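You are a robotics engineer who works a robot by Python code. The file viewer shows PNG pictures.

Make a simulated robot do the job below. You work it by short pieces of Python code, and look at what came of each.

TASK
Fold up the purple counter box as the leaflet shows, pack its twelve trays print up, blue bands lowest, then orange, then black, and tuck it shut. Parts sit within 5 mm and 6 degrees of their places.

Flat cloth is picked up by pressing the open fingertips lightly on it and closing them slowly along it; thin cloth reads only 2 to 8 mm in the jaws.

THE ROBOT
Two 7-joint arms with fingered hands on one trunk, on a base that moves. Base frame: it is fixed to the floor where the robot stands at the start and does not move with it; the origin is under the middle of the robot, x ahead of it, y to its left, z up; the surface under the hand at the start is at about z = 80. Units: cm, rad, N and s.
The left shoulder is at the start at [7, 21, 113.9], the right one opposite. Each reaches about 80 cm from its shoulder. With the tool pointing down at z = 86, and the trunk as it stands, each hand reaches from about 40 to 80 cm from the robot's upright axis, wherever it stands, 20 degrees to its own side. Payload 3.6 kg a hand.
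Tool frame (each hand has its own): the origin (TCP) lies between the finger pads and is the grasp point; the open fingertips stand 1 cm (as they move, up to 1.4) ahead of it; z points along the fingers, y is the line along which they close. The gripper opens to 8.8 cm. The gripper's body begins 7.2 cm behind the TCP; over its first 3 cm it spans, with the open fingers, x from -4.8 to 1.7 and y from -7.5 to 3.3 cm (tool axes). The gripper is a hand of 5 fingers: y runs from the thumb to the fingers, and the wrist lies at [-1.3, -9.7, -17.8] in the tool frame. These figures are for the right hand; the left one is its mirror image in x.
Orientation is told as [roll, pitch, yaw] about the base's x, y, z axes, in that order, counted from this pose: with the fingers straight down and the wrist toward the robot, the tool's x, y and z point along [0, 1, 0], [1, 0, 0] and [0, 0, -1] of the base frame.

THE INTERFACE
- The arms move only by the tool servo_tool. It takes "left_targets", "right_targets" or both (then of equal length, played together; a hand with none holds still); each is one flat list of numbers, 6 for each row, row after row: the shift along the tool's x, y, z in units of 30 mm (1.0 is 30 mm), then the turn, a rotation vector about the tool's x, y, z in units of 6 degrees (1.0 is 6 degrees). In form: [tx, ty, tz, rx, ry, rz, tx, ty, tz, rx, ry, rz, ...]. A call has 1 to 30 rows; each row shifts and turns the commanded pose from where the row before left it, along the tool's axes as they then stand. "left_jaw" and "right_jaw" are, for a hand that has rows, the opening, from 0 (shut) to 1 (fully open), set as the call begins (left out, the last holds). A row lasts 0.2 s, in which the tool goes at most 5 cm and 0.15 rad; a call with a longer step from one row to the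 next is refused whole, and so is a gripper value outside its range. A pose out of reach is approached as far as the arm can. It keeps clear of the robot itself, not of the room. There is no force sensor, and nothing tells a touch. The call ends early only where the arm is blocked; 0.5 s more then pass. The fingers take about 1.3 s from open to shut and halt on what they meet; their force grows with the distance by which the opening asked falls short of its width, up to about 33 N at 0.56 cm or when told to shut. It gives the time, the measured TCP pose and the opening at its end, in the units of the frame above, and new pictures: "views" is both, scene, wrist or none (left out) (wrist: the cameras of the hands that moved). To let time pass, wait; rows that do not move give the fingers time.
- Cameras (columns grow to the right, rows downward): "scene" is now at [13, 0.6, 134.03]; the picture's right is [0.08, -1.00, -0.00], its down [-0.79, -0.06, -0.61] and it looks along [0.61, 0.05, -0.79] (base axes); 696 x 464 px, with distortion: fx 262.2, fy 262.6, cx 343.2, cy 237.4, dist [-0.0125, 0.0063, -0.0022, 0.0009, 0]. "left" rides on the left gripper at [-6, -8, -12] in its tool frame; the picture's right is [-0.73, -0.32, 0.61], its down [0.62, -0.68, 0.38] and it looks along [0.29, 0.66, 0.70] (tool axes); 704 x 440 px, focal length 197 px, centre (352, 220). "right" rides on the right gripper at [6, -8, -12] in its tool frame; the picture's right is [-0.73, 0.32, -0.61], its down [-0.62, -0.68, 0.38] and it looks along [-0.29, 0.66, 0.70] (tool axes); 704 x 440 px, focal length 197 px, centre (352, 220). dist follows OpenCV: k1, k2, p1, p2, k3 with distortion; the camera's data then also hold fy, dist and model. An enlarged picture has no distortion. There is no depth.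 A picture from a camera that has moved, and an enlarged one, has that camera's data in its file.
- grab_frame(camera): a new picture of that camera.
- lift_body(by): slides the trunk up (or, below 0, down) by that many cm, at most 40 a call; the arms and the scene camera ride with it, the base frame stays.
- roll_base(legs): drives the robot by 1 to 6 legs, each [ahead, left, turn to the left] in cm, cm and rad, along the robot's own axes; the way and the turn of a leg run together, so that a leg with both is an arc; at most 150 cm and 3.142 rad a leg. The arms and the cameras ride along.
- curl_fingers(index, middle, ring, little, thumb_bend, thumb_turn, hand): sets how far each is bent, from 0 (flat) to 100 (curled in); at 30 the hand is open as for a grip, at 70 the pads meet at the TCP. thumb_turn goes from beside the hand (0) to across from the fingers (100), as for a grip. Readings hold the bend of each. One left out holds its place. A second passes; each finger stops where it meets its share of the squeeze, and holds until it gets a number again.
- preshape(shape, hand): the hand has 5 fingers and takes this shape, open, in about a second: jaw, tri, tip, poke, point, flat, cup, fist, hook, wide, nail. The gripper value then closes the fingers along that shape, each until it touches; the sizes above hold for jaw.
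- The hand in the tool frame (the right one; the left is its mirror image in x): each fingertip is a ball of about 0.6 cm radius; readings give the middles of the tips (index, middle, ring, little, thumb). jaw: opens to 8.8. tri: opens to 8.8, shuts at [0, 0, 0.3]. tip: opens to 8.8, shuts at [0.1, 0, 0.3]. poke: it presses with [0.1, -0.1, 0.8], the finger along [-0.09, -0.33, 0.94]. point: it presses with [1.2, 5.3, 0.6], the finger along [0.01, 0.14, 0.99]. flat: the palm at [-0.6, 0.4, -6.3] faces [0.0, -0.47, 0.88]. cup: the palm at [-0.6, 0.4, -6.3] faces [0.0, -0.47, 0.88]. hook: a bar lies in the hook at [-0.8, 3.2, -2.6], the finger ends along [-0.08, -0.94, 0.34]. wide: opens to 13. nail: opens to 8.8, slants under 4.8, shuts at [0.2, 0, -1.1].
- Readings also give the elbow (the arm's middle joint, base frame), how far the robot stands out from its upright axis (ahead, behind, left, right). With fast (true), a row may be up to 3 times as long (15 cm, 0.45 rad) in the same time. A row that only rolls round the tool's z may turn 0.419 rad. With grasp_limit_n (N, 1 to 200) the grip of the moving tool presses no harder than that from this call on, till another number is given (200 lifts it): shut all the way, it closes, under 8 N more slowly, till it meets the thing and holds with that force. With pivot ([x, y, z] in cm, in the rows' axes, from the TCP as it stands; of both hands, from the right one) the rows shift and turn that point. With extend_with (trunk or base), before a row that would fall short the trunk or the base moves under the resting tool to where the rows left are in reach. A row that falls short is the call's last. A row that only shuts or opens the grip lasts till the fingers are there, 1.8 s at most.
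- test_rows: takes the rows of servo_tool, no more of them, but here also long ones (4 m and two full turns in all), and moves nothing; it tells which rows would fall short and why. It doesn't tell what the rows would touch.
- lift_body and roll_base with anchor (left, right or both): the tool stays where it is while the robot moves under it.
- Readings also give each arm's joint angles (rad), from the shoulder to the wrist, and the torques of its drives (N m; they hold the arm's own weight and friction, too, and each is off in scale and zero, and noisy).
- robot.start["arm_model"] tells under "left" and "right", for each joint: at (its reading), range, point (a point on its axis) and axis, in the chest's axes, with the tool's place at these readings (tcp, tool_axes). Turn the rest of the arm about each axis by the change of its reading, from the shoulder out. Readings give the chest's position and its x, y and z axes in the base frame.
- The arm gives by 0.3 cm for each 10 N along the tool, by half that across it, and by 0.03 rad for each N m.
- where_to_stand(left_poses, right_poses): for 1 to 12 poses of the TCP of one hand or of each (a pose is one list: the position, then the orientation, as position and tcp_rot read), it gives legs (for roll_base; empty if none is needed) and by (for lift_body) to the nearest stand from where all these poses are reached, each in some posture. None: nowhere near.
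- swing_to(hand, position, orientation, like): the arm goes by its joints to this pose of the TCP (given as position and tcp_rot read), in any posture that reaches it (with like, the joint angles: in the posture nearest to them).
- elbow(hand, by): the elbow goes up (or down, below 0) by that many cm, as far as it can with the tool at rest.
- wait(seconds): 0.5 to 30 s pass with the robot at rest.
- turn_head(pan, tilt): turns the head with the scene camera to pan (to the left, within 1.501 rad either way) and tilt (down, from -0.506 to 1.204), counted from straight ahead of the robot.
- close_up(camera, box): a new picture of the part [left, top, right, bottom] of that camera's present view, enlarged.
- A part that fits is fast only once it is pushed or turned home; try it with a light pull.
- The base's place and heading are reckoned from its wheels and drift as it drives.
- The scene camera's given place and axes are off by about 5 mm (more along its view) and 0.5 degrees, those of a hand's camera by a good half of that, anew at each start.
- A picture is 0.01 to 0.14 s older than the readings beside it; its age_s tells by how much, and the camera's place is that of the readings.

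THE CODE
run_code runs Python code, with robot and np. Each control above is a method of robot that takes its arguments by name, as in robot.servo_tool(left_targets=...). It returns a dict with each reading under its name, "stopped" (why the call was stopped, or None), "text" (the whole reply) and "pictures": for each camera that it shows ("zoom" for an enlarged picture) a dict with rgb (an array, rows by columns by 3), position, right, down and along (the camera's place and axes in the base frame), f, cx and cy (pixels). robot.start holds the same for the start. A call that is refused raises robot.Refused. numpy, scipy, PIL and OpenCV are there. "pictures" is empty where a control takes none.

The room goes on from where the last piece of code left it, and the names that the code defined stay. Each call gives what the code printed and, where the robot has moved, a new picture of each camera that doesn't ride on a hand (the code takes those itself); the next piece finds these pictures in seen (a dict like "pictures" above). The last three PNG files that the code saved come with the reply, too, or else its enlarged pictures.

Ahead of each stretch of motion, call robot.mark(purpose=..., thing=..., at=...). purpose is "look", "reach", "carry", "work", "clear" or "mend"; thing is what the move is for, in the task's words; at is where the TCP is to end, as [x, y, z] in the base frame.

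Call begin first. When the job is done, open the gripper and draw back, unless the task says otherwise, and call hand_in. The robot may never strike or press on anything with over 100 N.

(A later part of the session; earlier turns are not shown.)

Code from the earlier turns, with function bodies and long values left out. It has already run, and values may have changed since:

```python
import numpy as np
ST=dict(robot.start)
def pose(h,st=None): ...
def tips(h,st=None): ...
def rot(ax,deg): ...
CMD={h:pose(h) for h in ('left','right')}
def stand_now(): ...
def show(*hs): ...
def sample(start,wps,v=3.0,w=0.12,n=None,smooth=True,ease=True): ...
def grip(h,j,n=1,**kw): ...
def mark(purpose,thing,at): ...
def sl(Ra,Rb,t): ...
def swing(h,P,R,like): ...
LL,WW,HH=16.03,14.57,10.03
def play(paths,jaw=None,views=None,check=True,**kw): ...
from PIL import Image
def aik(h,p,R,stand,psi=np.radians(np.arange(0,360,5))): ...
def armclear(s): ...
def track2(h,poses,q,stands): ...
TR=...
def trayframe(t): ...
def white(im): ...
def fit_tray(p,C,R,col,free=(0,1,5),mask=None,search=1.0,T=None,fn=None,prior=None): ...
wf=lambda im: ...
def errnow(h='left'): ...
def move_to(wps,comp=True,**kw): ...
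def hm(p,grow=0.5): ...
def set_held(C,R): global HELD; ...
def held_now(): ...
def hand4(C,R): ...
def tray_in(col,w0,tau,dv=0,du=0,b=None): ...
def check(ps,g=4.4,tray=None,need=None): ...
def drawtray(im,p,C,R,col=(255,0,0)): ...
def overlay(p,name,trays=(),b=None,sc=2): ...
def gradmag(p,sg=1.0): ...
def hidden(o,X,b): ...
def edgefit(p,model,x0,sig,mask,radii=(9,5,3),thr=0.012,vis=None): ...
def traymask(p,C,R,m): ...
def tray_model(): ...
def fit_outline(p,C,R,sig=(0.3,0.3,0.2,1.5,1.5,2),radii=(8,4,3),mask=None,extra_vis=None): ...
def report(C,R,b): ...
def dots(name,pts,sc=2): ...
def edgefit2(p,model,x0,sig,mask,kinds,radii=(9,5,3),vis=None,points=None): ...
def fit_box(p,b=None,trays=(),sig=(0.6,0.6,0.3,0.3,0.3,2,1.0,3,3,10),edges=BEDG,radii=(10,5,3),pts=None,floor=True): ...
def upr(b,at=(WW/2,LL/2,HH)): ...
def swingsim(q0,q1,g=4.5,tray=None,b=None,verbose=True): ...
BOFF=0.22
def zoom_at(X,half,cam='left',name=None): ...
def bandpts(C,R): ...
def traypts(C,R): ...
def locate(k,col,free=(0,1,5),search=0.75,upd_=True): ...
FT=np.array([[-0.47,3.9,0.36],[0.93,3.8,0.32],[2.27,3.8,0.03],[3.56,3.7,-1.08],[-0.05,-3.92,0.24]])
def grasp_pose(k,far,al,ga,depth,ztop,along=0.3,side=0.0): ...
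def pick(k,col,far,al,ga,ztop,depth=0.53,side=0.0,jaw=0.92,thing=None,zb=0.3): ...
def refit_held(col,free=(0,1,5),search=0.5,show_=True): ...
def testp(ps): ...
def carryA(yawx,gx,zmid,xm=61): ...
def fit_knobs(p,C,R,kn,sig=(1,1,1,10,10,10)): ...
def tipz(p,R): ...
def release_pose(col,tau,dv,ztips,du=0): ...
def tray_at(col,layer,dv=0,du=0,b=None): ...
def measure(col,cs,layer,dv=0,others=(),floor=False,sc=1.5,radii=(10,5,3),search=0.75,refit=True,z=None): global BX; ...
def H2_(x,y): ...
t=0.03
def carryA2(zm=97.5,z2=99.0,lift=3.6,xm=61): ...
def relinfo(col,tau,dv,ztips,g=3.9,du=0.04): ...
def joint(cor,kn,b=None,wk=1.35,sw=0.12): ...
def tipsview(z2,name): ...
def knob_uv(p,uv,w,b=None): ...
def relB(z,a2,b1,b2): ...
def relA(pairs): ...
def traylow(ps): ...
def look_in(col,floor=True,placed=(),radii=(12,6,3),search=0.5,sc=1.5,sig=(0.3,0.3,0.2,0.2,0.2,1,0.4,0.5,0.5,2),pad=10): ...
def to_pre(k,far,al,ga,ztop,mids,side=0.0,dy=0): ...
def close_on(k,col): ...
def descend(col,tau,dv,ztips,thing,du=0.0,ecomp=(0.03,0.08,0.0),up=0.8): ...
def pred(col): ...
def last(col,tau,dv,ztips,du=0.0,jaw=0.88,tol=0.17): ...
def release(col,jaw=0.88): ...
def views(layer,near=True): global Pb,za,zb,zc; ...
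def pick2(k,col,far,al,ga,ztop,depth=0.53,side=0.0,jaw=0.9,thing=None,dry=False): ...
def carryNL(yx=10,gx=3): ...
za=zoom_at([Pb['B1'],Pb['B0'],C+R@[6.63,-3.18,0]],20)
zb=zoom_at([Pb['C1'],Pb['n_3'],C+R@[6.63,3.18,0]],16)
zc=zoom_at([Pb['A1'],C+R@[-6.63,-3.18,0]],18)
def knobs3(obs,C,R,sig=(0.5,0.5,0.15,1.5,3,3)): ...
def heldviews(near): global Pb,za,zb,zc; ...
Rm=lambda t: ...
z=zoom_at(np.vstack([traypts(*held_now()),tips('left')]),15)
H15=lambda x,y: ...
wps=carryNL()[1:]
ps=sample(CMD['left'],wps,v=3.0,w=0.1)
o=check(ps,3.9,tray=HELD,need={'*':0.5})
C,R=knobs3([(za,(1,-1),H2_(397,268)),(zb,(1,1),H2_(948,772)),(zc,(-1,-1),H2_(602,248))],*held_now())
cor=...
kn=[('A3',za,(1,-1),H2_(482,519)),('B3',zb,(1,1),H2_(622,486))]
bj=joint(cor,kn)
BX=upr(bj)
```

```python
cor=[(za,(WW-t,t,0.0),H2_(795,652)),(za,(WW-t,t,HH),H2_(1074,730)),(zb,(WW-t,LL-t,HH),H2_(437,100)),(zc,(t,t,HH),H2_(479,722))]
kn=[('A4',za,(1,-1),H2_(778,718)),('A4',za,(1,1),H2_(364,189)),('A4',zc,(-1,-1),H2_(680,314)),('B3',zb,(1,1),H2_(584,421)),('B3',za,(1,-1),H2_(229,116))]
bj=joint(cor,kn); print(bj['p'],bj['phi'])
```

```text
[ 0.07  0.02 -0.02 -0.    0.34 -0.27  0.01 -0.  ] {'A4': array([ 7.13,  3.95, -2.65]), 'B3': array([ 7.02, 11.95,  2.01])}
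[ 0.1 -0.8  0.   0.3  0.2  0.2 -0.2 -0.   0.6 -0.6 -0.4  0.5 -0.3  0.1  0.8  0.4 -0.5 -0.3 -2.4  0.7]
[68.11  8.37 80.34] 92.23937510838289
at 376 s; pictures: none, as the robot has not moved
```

```python
BX=upr(bj); BX['l']=-41
TR['orMR'][2]=82.42
Pg,Rg,d=grasp_pose('orMR',False,6,0,0.55,82.12); Ppre=Pg+[0,0,6.8]
o=track2('left',[(Ppre,Rg)]*4+[(Ppre+(Pg-Ppre)*k/4,Rg) for k in range(1,5)],[1.18,1.26,-1.68,1.63,0.66,-1.02,1.82],stand_now()); q1=o[3]['q']; print(q1.round(2),[(round(float(x['c']),1),round(float(x['m']),2)) for x in o[3:]])
s=aik('left',Pg,Rg,stand_now(),psi=np.radians(np.arange(0,360,4))); ok=(s['q'][:,5]<0)&(s['q'][:,2]<-0.8)&(s['m']>0.1)
for q_,m_,c_ in list(zip(s['q'][ok],s['m'][ok],armclear(s)[ok]))[::2]: print(q_.round(2),round(m_,2),round(c_,1))
p,R=CMD['left']
for top in ([63,12.5,100.5],[63,6,100.5]):
    ps=sample(CMD['left'],[(p+[-0.5,0,2.0],R),(p+[-1.2,-0.3,6],R),(np.array(top,float),R@rot([1,0,0],0))],v=3.2); o=check(ps,4.6); swingsim(o[-1]['q'],q1,verbose=top[1]>10)
```

```text
[ 1.16  1.24 -1.69  1.58  0.65 -0.99  1.84] [(4.3, 0.43), (3.8, 0.46), (3.3, 0.49), (2.7, 0.52), (2.2, 0.56)]
[ 0.5   1.05 -0.92  1.4   0.43 -0.99  1.65] 0.42 -0.5
[ 0.65  1.09 -1.17  1.4   0.48 -0.95  1.75] 0.47 0.4
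[ 0.84  1.11 -1.44  1.4   0.53 -0.9   1.85] 0.51 1.4
[ 1.04  1.11 -1.73  1.4   0.57 -0.86  1.95] 0.56 2.2
[ 1.22  1.09 -2.    1.4   0.6  -0.81  2.05] 0.56 2.7
[ 1.38  1.04 -2.25  1.4   0.63 -0.75  2.16] 0.32 3.1
[ 1.49  0.98 -2.46  1.4   0.65 -0.7   2.27] 0.11 3.2
rows 6 {'Kw': (0.8, 'th', 0), 'w': (2.8, 'litP+', 0), 'l': (0.8, 'th', 0)} arm: m 0.12 clr 17.6 err 0.0 [ 0.96  2.09 -1.47  1.82 -1.3   1.29  0.63] [ 43.  25. 134.]
0.0 [ 63.   12.5 100.5] [ 0.42  0.03 -0.91] [-0.9   0.11 -0.42]
0.17 [64.4 -0.3 97.9] [ 0.45 -0.19 -0.87] [-0.85 -0.39 -0.36]
0.33 [ 66.8 -10.7  98. ] [ 0.46 -0.28 -0.84] [-0.59 -0.8  -0.06]
0.5 [ 70.  -17.8  98.3] [ 0.42 -0.29 -0.86] [-0.13 -0.96  0.26]
0.67 [ 72.7 -21.5  96.7] [ 0.32 -0.25 -0.91] [ 0.42 -0.83  0.38]
0.83 [ 73.  -22.7  93. ] [ 0.17 -0.2  -0.96] [ 0.84 -0.48  0.25]
1.0 [ 69.7 -22.   88.7] [-0.   -0.1  -0.99] [ 1.   -0.05 -0.  ]
{'T': (6.1, 'idx', np.float64(0.08)), 'w': (2.3, 'mid', np.float64(0.04)), 'l': (6.4, 'th', np.float64(0.08)), 'leaf': (5.5, 'wrist', np.float64(1.0)), 'stacks': (3.7, 'mid', np.float64(1.0)), 'arm': (4.3, 'idx', np.float64(1.0))}
rows 7 {'Kw': (0.9, 'th', 0), 'w': (2.2, 'lit', 3), 'l': (0.9, 'th', 0)} arm: m 0.06 clr 16.0 err 0.0 [ 0.95  1.96 -1.36  1.85 -1.33  1.35  0.82] [ 46.  23. 132.]
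{'T': (7.6, 'idx', np.float64(0.0)), 'w': (3.8, 'idx', np.float64(0.0)), 'leaf': (5.5, 'wrist', np.float64(1.0)), 'stacks': (3.7, 'mid', np.float64(1.0)), 'arm': (4.3, 'idx', np.float64(1.0))}
at 376 s; pictures: none, as the robot has not moved
```

```python
Pg,Rg,d=grasp_pose('orMR',False,6,1.2,0.55,82.12); Ppre=Pg+[0,0,6.8]; print(d)
q1=track2('left',[(Ppre,Rg)]*4,[1.25,1.24,-1.8,1.58,0.65,-0.99,1.87],stand_now())[-1]['q']
ps=sample(CMD['left'],[(p+[-0.5,0,2.0],R),(p+[-1.2,-0.3,6],R),(np.array([63,11,100.7]),R)],v=3.2); o=check(ps,4.6,need={'*':0.4})
mark('reach','fourth orange tray',Ppre); play({'left':ps})
res=swingsim(np.array(ST['left_joint angles']),q1,verbose=False); assert min(v[0] for v in res.values())>2
swing('left',Ppre,Rg,q1); show('left')
zz,C2,R2=locate('orMR','orange')
z=zoom_at(np.vstack([traypts(*trayframe(TR['orMR'])),tips('left')]),15); overlay(z,'a.png',[trayframe(TR['orMR']),trayframe(TR['bkFR'])],sc=1.5)
pick2('orMR','orange',False,6,1.2,82.12,depth=0.55,side=-0.1,dry=True)
```

```text
[ 0.59  0.7   0.55 -0.42  0.36]
rows 6 {'Kw': (0.9, 'th', 0), 'w': (2.7, 'lit', 3), 'l': (0.9, 'th', 0)} arm: m 0.10 clr 17.6 err 0.0 [ 0.96  2.07 -1.44  1.83 -1.3   1.31  0.68] [ 44.  25. 133.]
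{'T': (6.4, 'idx', np.float64(0.04)), 'w': (2.4, 'idx', np.float64(0.04)), 'l': (7.0, 'th', np.float64(0.08)), 'leaf': (5.9, 'wrist', np.float64(1.0)), 'stacks': (3.7, 'mid', np.float64(1.0)), 'arm': (4.7, 'idx', np.float64(1.0))}
left p [ 69.74 -22.06  88.61] z [-0.02 -0.11 -0.99] y [ 1.   -0.04 -0.02] err [ 0.   -0.06 -0.11] 0.3deg gap 7.72 q [ 1.17  1.25 -1.71  1.59  0.68 -0.97  1.83]
orMR [69.71, -21.96, 82.42, -3.03] ncc 0.96 seen 0.75
rows 5 {} arm: m 0.46 clr 2.6 err 0.0 [ 1.06  1.12 -1.75  1.39  0.6  -0.82  1.9 ] [ 54.   3. 118.]
[ 0.59  0.7   0.55 -0.42  0.36] [(0.46, 0.0), (0.5, 0.0), (0.53, 0.0), (0.57, 0.0), (0.59, 0.0)] every row is in reach
not moved
at 380 s; pictures: scene, a.png
```

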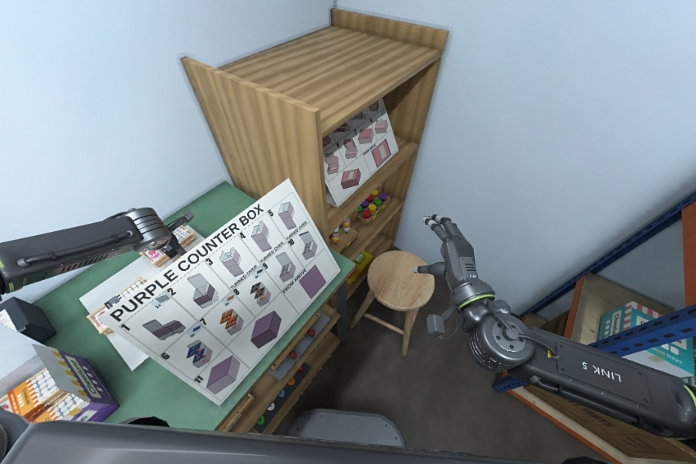

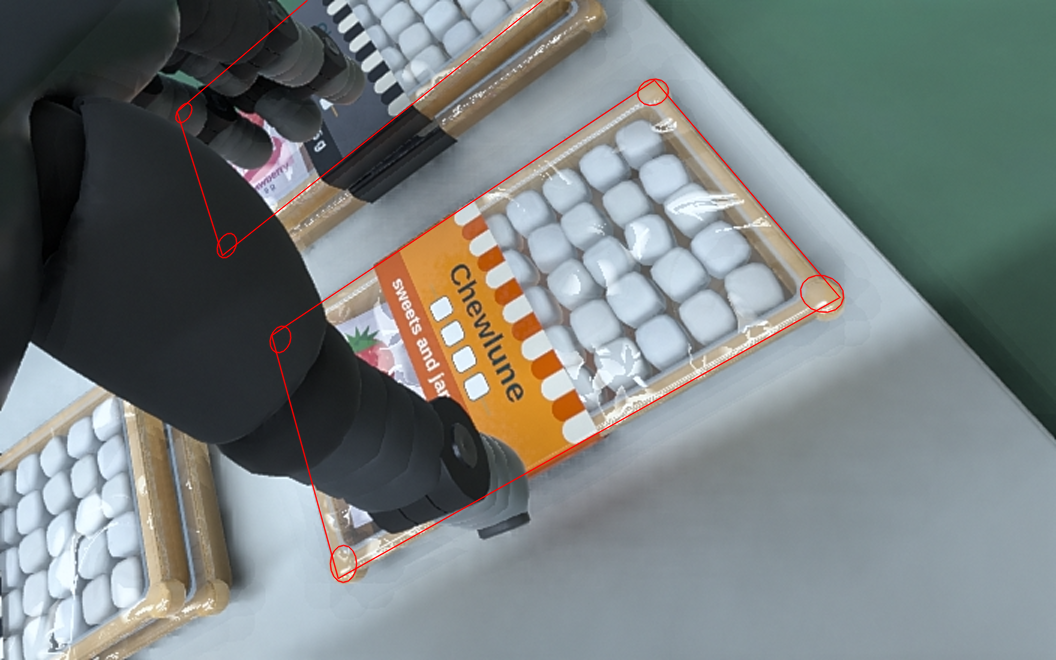

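```python
def close_on(k,col,N=10):
    grip('left',0.0,grasp_limit_n=N); C,R=trayframe(TR[k]); p,Rh=pose('left'); C=C+Rh[:,1]*((p-C)@Rh[:,1]+0.05)*[1,1,0]
    z=zoom_at(traypts(C,R),12); zz=zoom_at(bandpts(C,R),6)
    Cb,Rb2,ncc,fr,x=fit_tray(zz,C+BOFF*R[:,0],R,col,free=(0,1),mask=hm(zz),search=0.25); print('gap',ST['left_finger_gap'],'band',x.round(2),'%.2f %.2f'%(ncc,fr))
    if ncc>0.7: C,R=Cb-BOFF*Rb2[:,0],Rb2
    set_held(C,R); overlay(z,'a.png',[(C,R)],sc=1)
pick2('orMR','orange',False,6,1.2,82.12,depth=0.55,side=-0.1,jaw=0.9,thing='fourth orange tray')
P_,R_=CMD['left']; ENT=hand4(*tray_in('B',14.8,19,dv=-2))
wps=[(P_+[0,0,3.6],R_),(np.array([68.7,-17,91.5]),sl(R_,ENT[1],0.2)),(np.array([64,-4,97.7]),sl(R_,ENT[1],0.6)),(np.array([60,6,98.6]),sl(R_,ENT[1],0.92)),ENT]
ps=sample(CMD['left'],wps,v=3.2,w=0.1); o=check(ps,3.9,tray=HELD); print(testp(ps)); print(traylow(ps)[:5])
```

```text
rows 5 {} arm: m 0.46 clr 2.6 err 0.0 [ 1.06  1.12 -1.75  1.39  0.6  -0.82  1.9 ] [ 54.   3. 118.]
[ 0.59  0.7   0.55 -0.42  0.36] [(0.46, 0.0), (0.5, 0.0), (0.53, 0.0), (0.57, 0.0), (0.59, 0.0)] every row is in reach
off [-0.02  0.2   0.14] depths [ 0.48  0.52  0.32 -0.78  0.11]
gap 6.45 band [ 0.05 -0.2 ] 0.85 0.28
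[[-0.4, 4.03, 0.45], [0.92, 3.92, 0.36], [2.3, 3.81, 0.0], [-0.12, -3.79, 0.33]] [ 0.08  0.25 -0.41]
rows 17 {'w': (0.9, 'tray', 16)} arm: m 0.18 clr 3.0 err 0.0 [ 1.18  2.39 -1.83  1.98  1.54 -0.68  0.61] [ 34.  30. 133.]
every row is in reach
[([69.9, -22.1], 82.4), ([69.8, -21.9], 85.3), ([69.6, -20.1], 87.6), ([69.2, -17.8], 89.4), ([68.6, -15.4], 91.0)]
at 383 s; pictures: scene, a.png
```

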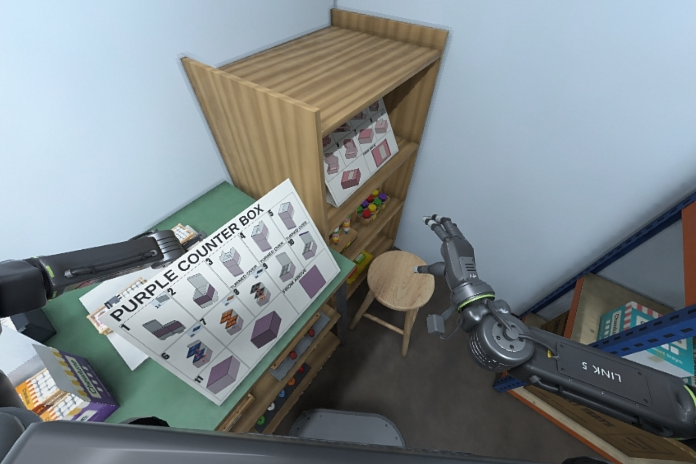

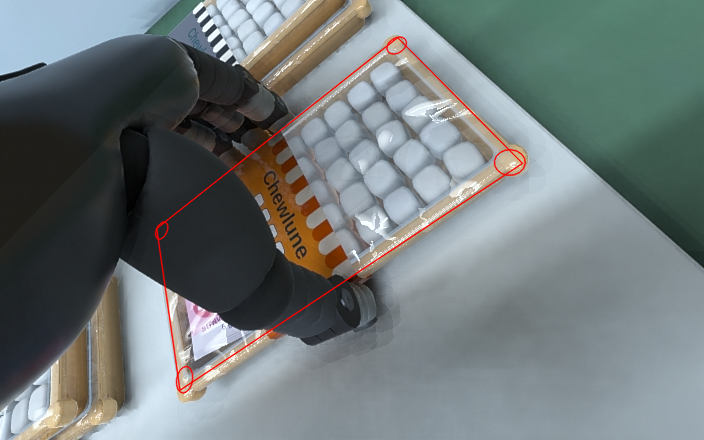

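```python
mark('carry','fourth orange tray',ENT[0]); play({'left':ps}); show('left'); print(np.array(ST['left_fingertips'])[[0,1,2,4]].round(2).tolist())
z,bf=look_in('orange',floor=False,placed=[tray_at('A',3),tray_at('B',2)],radii=(16,8,4,3))
C,R=held_now(); report(C,R,BX); print(HELD[0])
```

```text
left p [59.09 16.11 97.68] z [-0.35 -0.08 -0.93] y [ 0.93 -0.07 -0.35] err [0.03 0.18 0.13] 0.2deg gap 6.44 q [ 1.23  2.4  -1.84  1.98  1.53 -0.72  0.6 ]
[[-0.46, 3.87, 0.41], [0.92, 3.92, 0.36], [2.3, 3.81, 0.0], [-0.02, -3.8, 0.35]]
band [0.19 0.06] 0.95 0.21
tray fit d [-0.08  0.16  0.22 -0.37  2.27  1.27] med 0.22 inl 0.93 n 45
box fit d [ 0.12 -0.32  0.08  0.02  0.03 -0.05 -0.01 -0.07 -0.    0.  ] med 0.05 inl 1.00 [48, 0, 0]
centre uvw [ 7.92  9.57 17.77] gapT [0.93 0.84] gapN [-0.4  -0.31] yaw 3.6 roll 18.7 pitch -1.6 phi 92.2
centre uvw [ 7.6   9.42 17.86] gapT [0.61 0.53] gapN [-0.08 -0.  ] yaw 3.6 roll 18.7 pitch -1.6 phi 92.2
[ 0.16  0.03 -0.63]
at 388 s; pictures: scene, a.png, b.png
```

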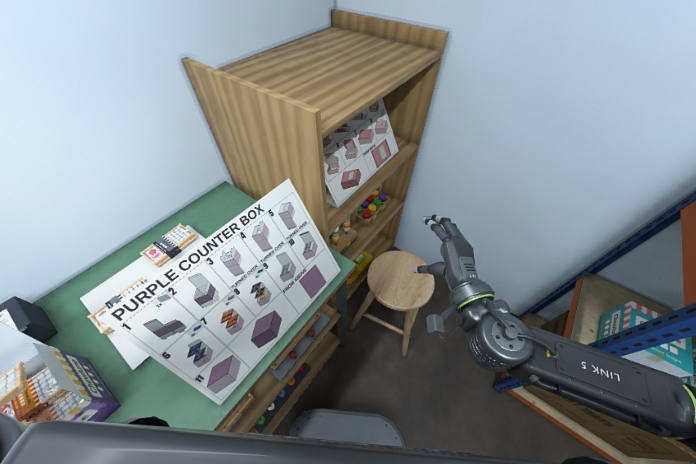

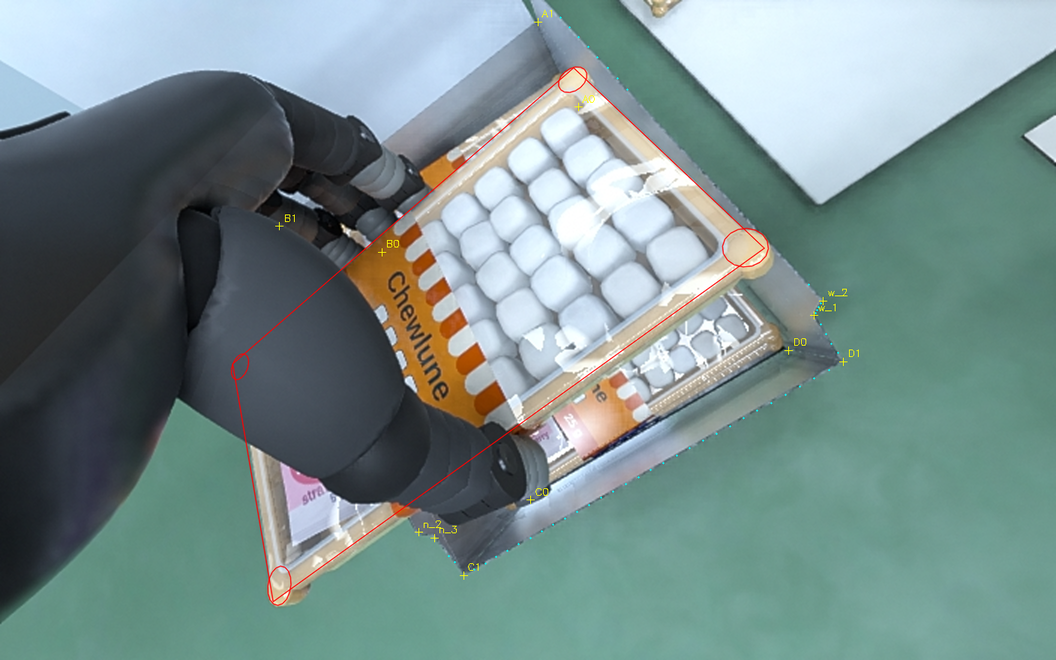

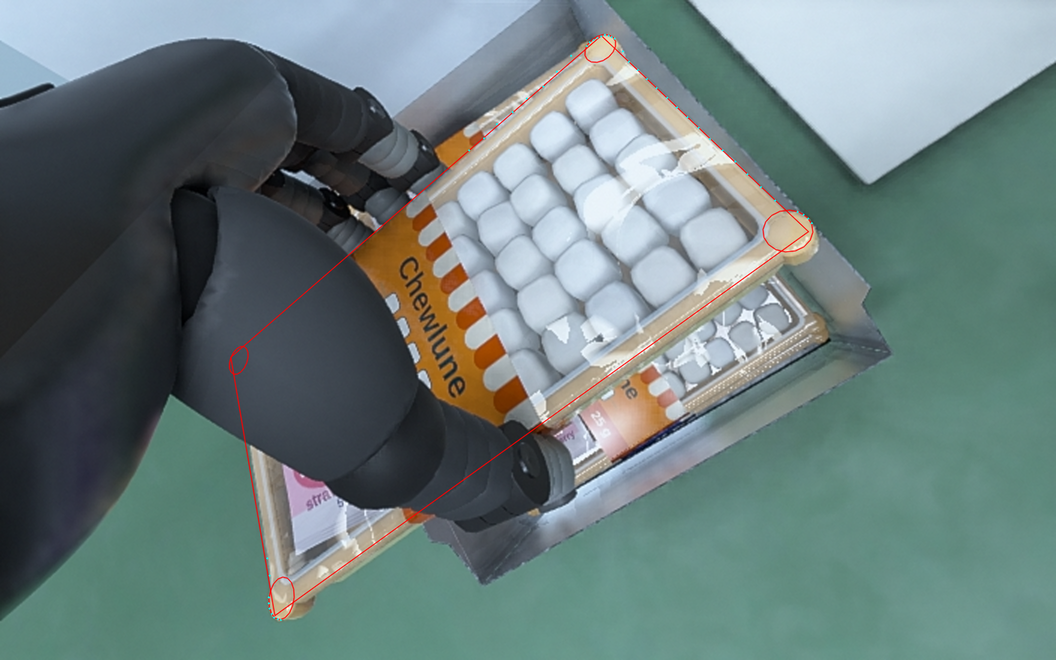

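```python
BX=upr(bf); BX['l']=-41
descend('B',24,-0.1,87.7,'fourth orange tray',du=0.08,ecomp=(0.03,0.12,0))
z,bf=look_in('orange',floor=False,placed=[tray_at('A',3),tray_at('B',2)],radii=(20,10,5,3))
```

```text
tau 24 dv -0.1 TCP [57.6  15.68 89.79] pivot v,w [8.88 7.16] ->centre v 11.88 tips v [ 7.94  7.89 14.83] {'Fw': (0.8, 'th')}
rows 5 {'T': (0.2, 'tray', 3), 'N': (0.3, 'tray', 4), 'Fw': (1.3, 'tray', 4), 'w': (0.2, 'tray', 2), 'n': (0.3, 'tray', 4)} arm: m 0.21 clr 18.3 err 0.0 [ 1.27  2.23 -2.04  1.88  1.46 -0.64  0.65] [ 38.  29. 130.]
every row is in reach
left p [57.81 15.7  90.71] z [-0.44 -0.04 -0.9 ] y [ 0.9  -0.1  -0.43] err [0.09 0.14 0.12] 0.1deg gap 6.44 q [ 1.25  2.24 -2.04  1.88  1.48 -0.62  0.64]
band [-0.05  0.09] 0.95 0.22
tray fit d [ 0.1  -0.08 -0.2   0.26 -0.38  0.19] med 0.29 inl 0.98 n 45
box fit d [-0.    0.08 -0.04 -0.    0.01  0.09 -0.06 -0.05  0.    0.  ] med 0.03 inl 1.00 [55, 0, 0]
centre uvw [ 7.39 10.84 10.65] gapT [0.34 0.4 ] gapN [0.18 0.13] yaw 1.4 roll 24.2 pitch 0.3 phi 92.2
at 389 s; pictures: scene, a.png, b.png
```

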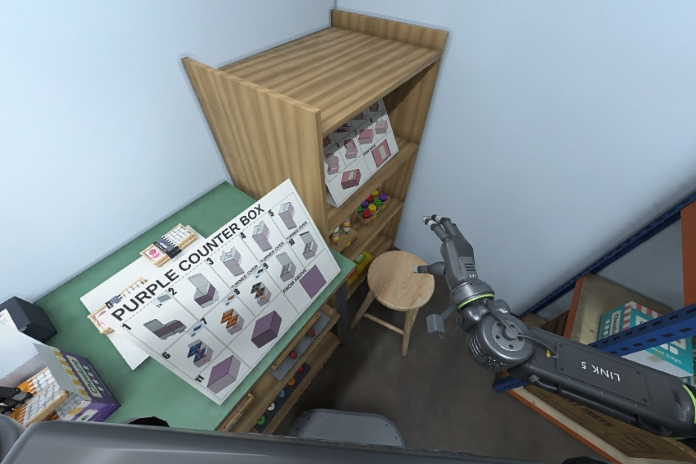

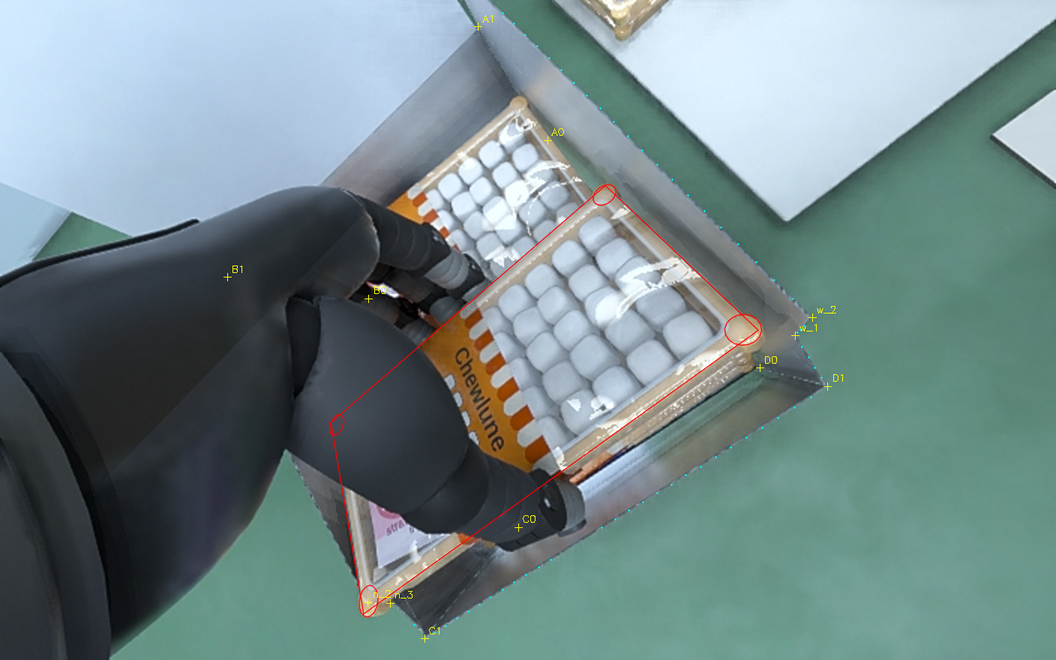

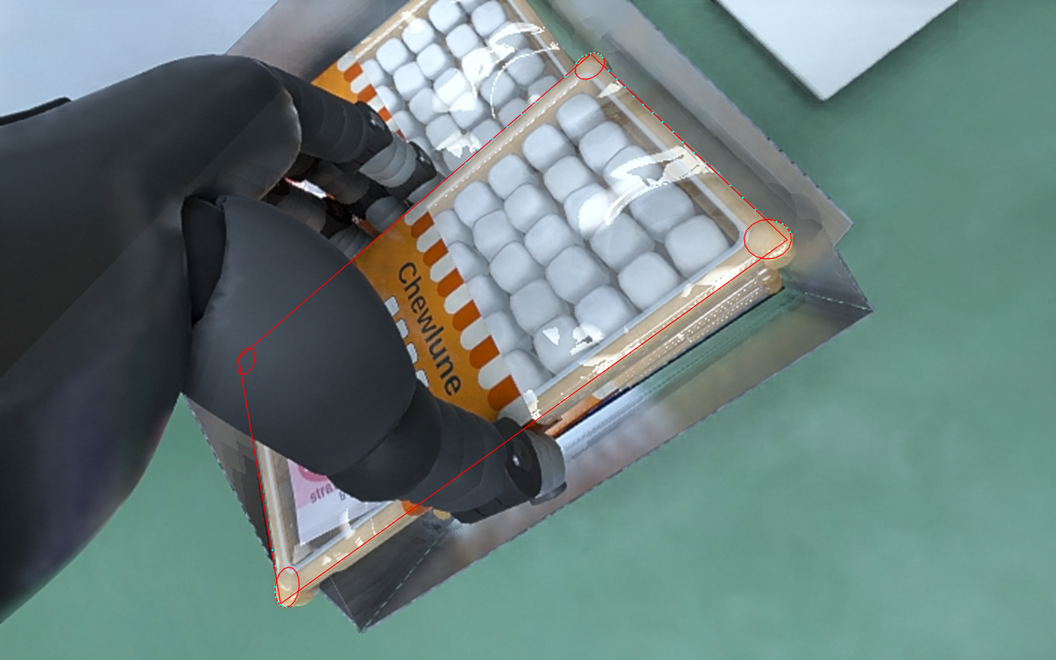

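```python
BX=upr(bf); BX['l']=-41
if last('B',24,-0.08,87.68,du=0.1,jaw=0.9): views(3,near=True)
```

```text
tau 24 dv -0.08 TCP [57.67 15.73 89.76] pivot v,w [8.9 7. ] ->centre v 11.90 tips v [ 7.86  7.81 14.76] {'Fw': (0.85, 'th')}
pivot w 6.85 -> v 12.03 u 7.17 yaw 1.4 tips z [87.79 87.7  87.96 91.1 ] v [ 7.96  7.91 14.87]
err u -0.21 v 0.10
at 390 s; pictures: scene
```

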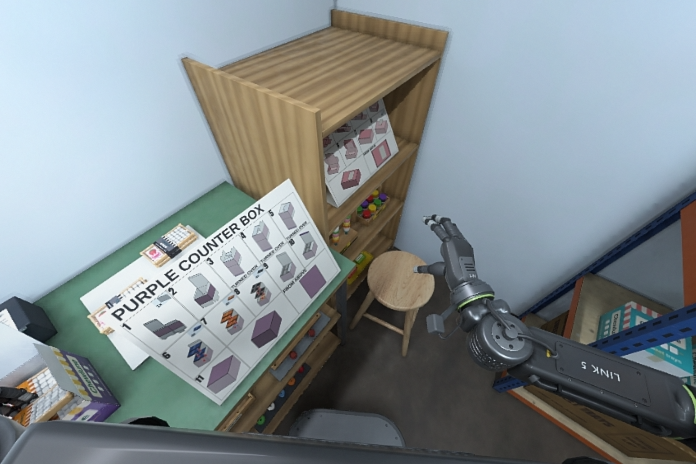

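```python
p,R=CMD['left']; play({'left':[(p+[0.08,0.15,0],R)]}); u,v=pred('B')
if abs(u-7.36)<0.2 and abs(v-11.93)<0.2: release('B',0.9); views(3,near=True)
```

```text
pivot w 6.81 -> v 11.86 u 7.41 yaw 1.5 tips z [87.75 87.66 87.92 91.06] v [ 7.79  7.73 14.69]
[34.0, 34.0, 34.0, 34.0, 35.0, 98.0] [[6.09, 7.0, 7.16], [7.46, 7.08, 7.06], [8.9, 6.93, 7.19], [6.87, 15.37, 11.09]]
at 392 s; pictures: scene, a.png, b.png, c.png
```

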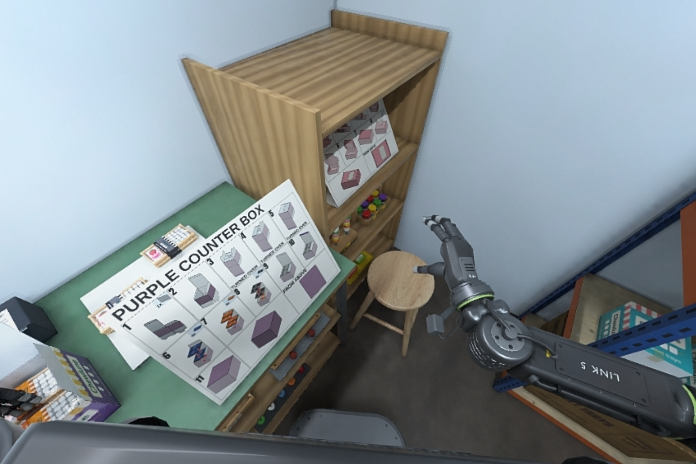

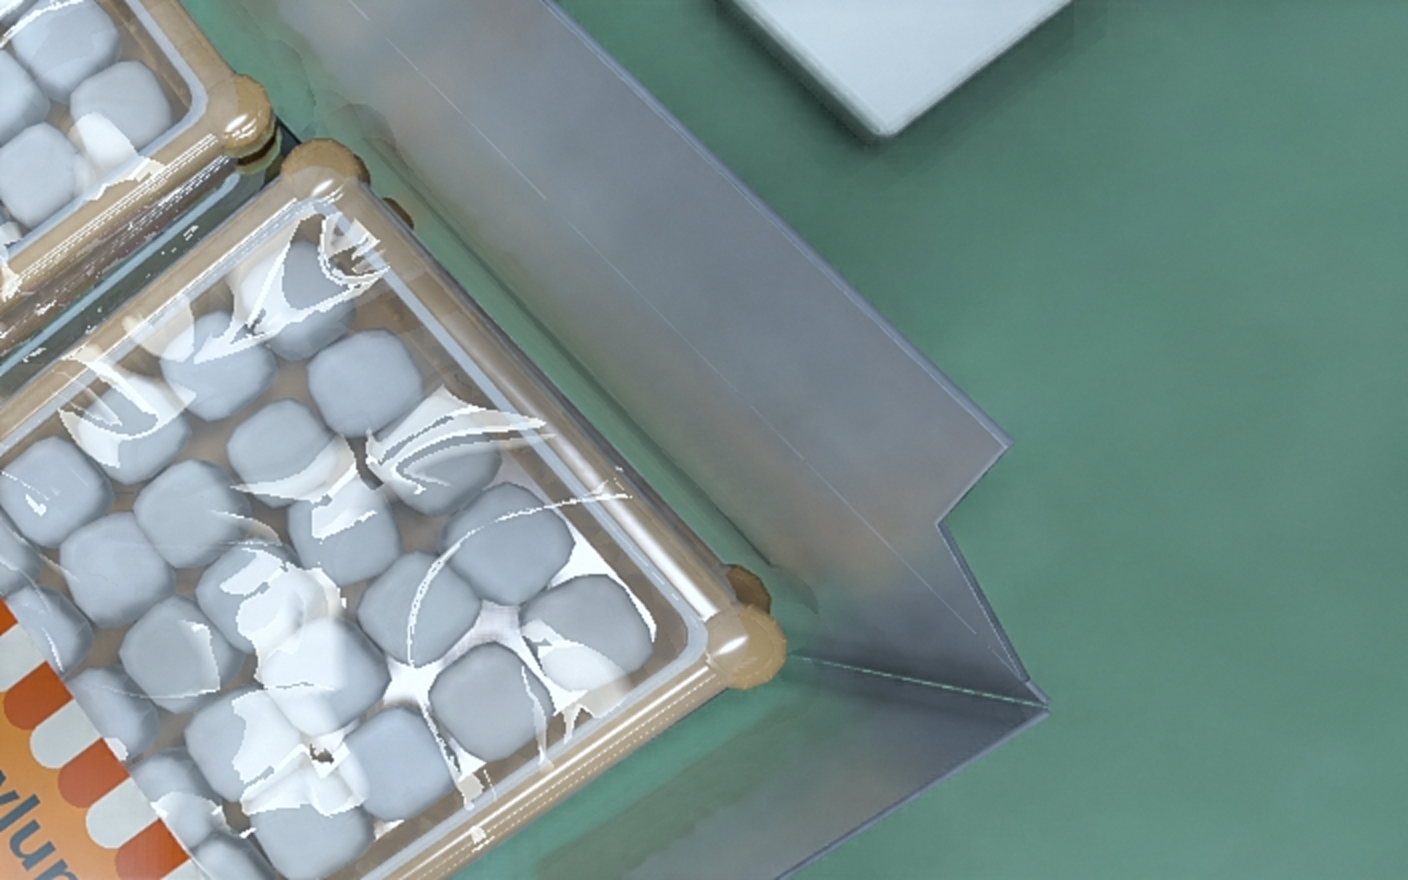

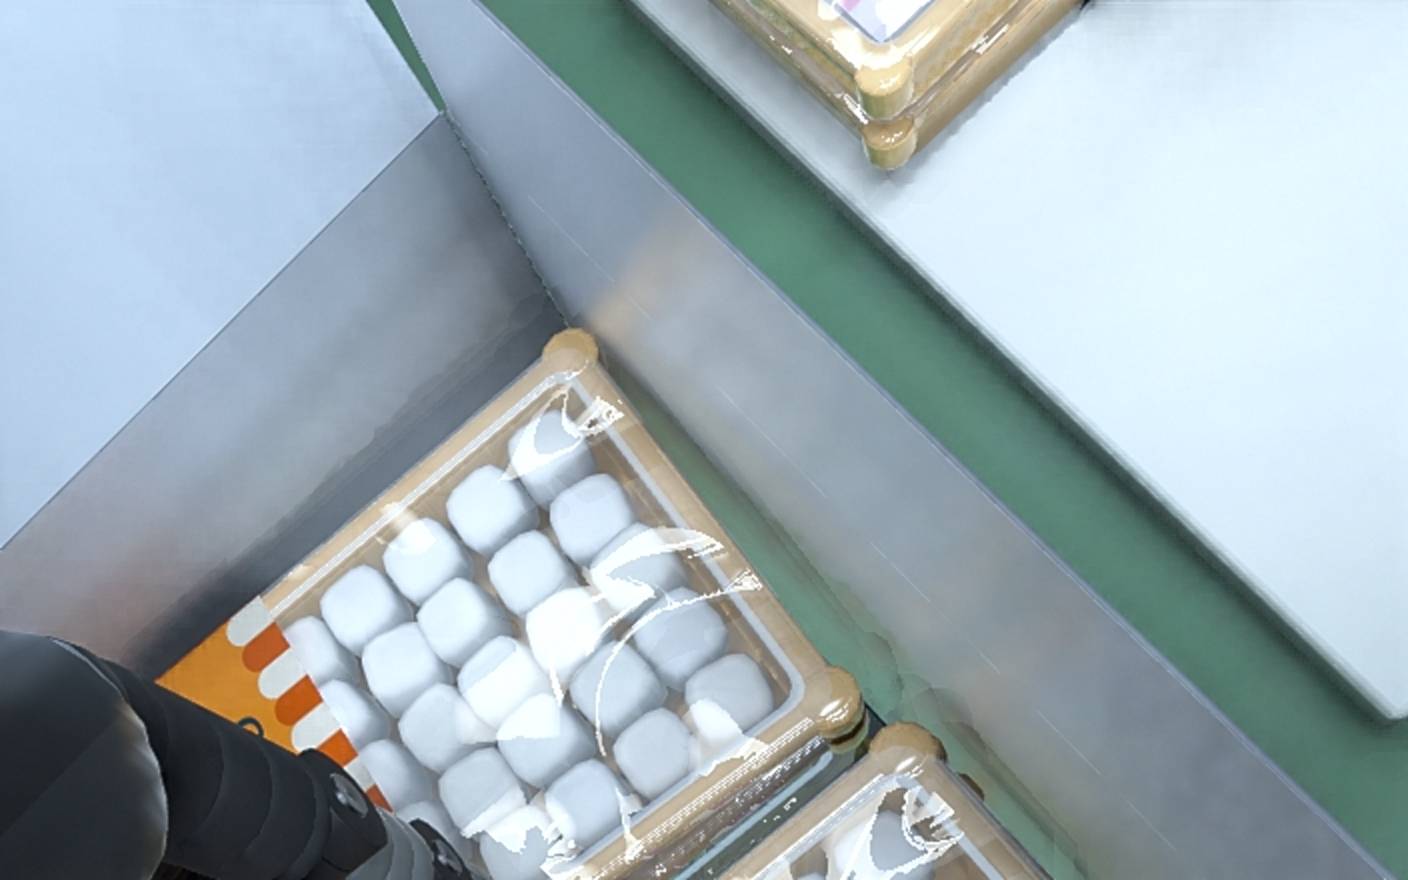

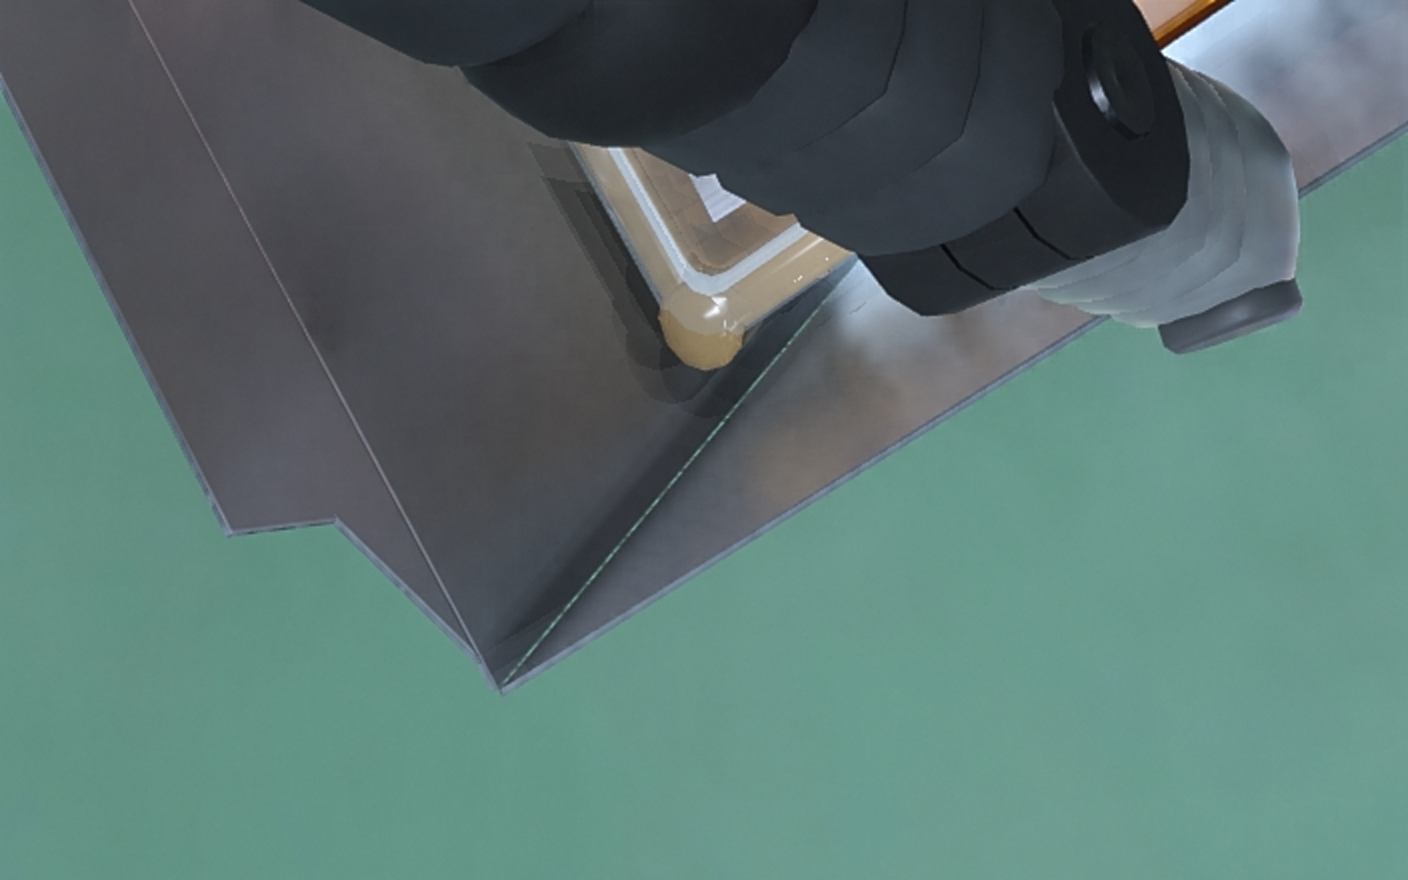

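```python
import inspect
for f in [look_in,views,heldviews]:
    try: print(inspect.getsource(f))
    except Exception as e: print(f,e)
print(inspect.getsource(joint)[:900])
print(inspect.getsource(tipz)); print(FT)
print(H2_, t if np.isscalar(t) else 'not scalar')
```

```text
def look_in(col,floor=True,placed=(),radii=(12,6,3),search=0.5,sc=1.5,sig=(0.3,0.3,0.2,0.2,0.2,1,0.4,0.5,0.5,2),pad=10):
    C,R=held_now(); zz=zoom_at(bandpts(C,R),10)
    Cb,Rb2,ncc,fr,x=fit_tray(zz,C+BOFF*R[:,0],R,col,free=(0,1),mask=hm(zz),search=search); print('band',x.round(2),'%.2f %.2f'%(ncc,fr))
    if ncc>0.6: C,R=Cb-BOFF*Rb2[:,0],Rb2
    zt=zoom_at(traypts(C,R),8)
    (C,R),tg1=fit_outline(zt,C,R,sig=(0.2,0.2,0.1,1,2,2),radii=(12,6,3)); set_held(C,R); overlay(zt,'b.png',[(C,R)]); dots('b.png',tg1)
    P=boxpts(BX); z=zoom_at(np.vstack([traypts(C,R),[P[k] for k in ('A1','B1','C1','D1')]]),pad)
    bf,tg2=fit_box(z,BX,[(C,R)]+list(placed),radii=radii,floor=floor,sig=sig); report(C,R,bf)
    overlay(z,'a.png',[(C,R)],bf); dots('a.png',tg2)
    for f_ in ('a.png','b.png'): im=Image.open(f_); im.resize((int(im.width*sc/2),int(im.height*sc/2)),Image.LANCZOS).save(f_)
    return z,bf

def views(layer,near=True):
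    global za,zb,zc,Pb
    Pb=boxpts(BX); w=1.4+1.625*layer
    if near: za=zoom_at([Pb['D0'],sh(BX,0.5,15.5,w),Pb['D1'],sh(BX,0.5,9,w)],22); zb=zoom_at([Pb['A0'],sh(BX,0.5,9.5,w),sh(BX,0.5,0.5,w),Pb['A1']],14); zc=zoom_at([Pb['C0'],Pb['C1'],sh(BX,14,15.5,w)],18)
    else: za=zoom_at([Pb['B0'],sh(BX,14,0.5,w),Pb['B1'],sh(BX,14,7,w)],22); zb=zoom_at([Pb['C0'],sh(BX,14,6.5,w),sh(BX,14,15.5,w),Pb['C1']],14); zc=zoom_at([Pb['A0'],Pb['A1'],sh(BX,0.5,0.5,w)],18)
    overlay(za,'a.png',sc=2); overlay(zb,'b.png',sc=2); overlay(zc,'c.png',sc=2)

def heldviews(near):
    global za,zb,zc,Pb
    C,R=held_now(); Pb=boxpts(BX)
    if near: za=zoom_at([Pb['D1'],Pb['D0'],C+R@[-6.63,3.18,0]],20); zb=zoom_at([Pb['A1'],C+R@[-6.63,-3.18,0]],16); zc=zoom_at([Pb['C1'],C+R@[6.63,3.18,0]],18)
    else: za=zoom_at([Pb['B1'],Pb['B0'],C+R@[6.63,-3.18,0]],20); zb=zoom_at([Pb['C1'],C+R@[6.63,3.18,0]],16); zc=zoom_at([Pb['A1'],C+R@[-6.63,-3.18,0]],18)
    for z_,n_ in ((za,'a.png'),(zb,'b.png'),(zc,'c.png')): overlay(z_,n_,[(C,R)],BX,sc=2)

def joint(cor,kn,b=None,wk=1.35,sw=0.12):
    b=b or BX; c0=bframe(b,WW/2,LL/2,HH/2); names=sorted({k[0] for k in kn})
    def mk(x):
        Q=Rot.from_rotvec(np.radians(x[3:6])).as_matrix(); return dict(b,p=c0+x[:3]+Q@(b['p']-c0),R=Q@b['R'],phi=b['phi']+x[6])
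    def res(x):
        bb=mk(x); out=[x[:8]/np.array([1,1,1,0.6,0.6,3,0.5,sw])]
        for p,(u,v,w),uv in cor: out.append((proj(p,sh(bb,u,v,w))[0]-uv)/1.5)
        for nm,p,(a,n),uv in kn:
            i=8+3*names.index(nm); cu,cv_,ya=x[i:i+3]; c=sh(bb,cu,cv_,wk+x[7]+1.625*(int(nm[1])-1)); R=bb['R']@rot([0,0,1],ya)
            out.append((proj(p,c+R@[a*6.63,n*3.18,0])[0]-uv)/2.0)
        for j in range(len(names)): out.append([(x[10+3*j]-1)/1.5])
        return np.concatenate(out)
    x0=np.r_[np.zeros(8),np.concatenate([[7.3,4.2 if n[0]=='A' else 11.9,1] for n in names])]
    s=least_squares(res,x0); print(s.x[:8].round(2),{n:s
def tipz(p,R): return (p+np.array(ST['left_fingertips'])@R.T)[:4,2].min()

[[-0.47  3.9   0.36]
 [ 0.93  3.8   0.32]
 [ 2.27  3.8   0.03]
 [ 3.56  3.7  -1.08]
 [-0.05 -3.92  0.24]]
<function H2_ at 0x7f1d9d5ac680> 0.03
at 392 s; pictures: none, as the robot has not moved
```

```python
cor=[(za,(t,LL-t,HH),H2_(1043,707)),(zc,(WW-t,LL-t,HH),H2_(503,686)),(zb,(t,t,HH),H2_(443,112))]
kn=[('B4',za,(-1,1),H2_(747,646)),('B4',za,(-1,-1),H2_(325,176)),('B4',zc,(1,1),H2_(701,326)),('A4',za,(-1,1),H2_(237,112)),('A4',zb,(-1,-1),H2_(570,353))]
bj=joint(cor,kn); print(bj)
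p=robot.grab_frame(camera='left')['pictures']['left']; Image.fromarray(np.asarray(p['rgb'])).resize((1408,880),Image.LANCZOS).save('a.png')
p=robot.grab_frame(camera='scene')['pictures']['scene']; Image.fromarray(np.asarray(p['rgb'])).resize((1392,928),Image.LANCZOS).save('b.png')
```

```text
[ 0.01  0.   -0.1   0.03 -0.28  0.03  0.05 -0.01] {'A4': array([ 7.31,  3.96, -2.52]), 'B4': array([ 7.46, 11.93,  0.89])}
[ 0.   0.2  0.  -0.1 -0.  -0.1 -0.2  0.2  0.1 -0.5 -0.   0.2  0.1 -0.8 -0.1  1.1 -2.3 -0.1]
{'p': array([68.34,  8.15, 80.36]), 'R': array([[ 0.08, -1.  , -0.  ],
       [ 1.  ,  0.08, -0.  ],
       [ 0.  , -0.  ,  1.  ]]), 'phi': np.float64(92.21950395859344), 'N': 90, 'T': 90, 'F': 90, 'K': 90, 'w': np.float64(-0.8067281934840194), 'n': np.float64(-0.0842003318827484), 'l': -41, 't': 0}
at 392 s; pictures: a.png, b.png
```

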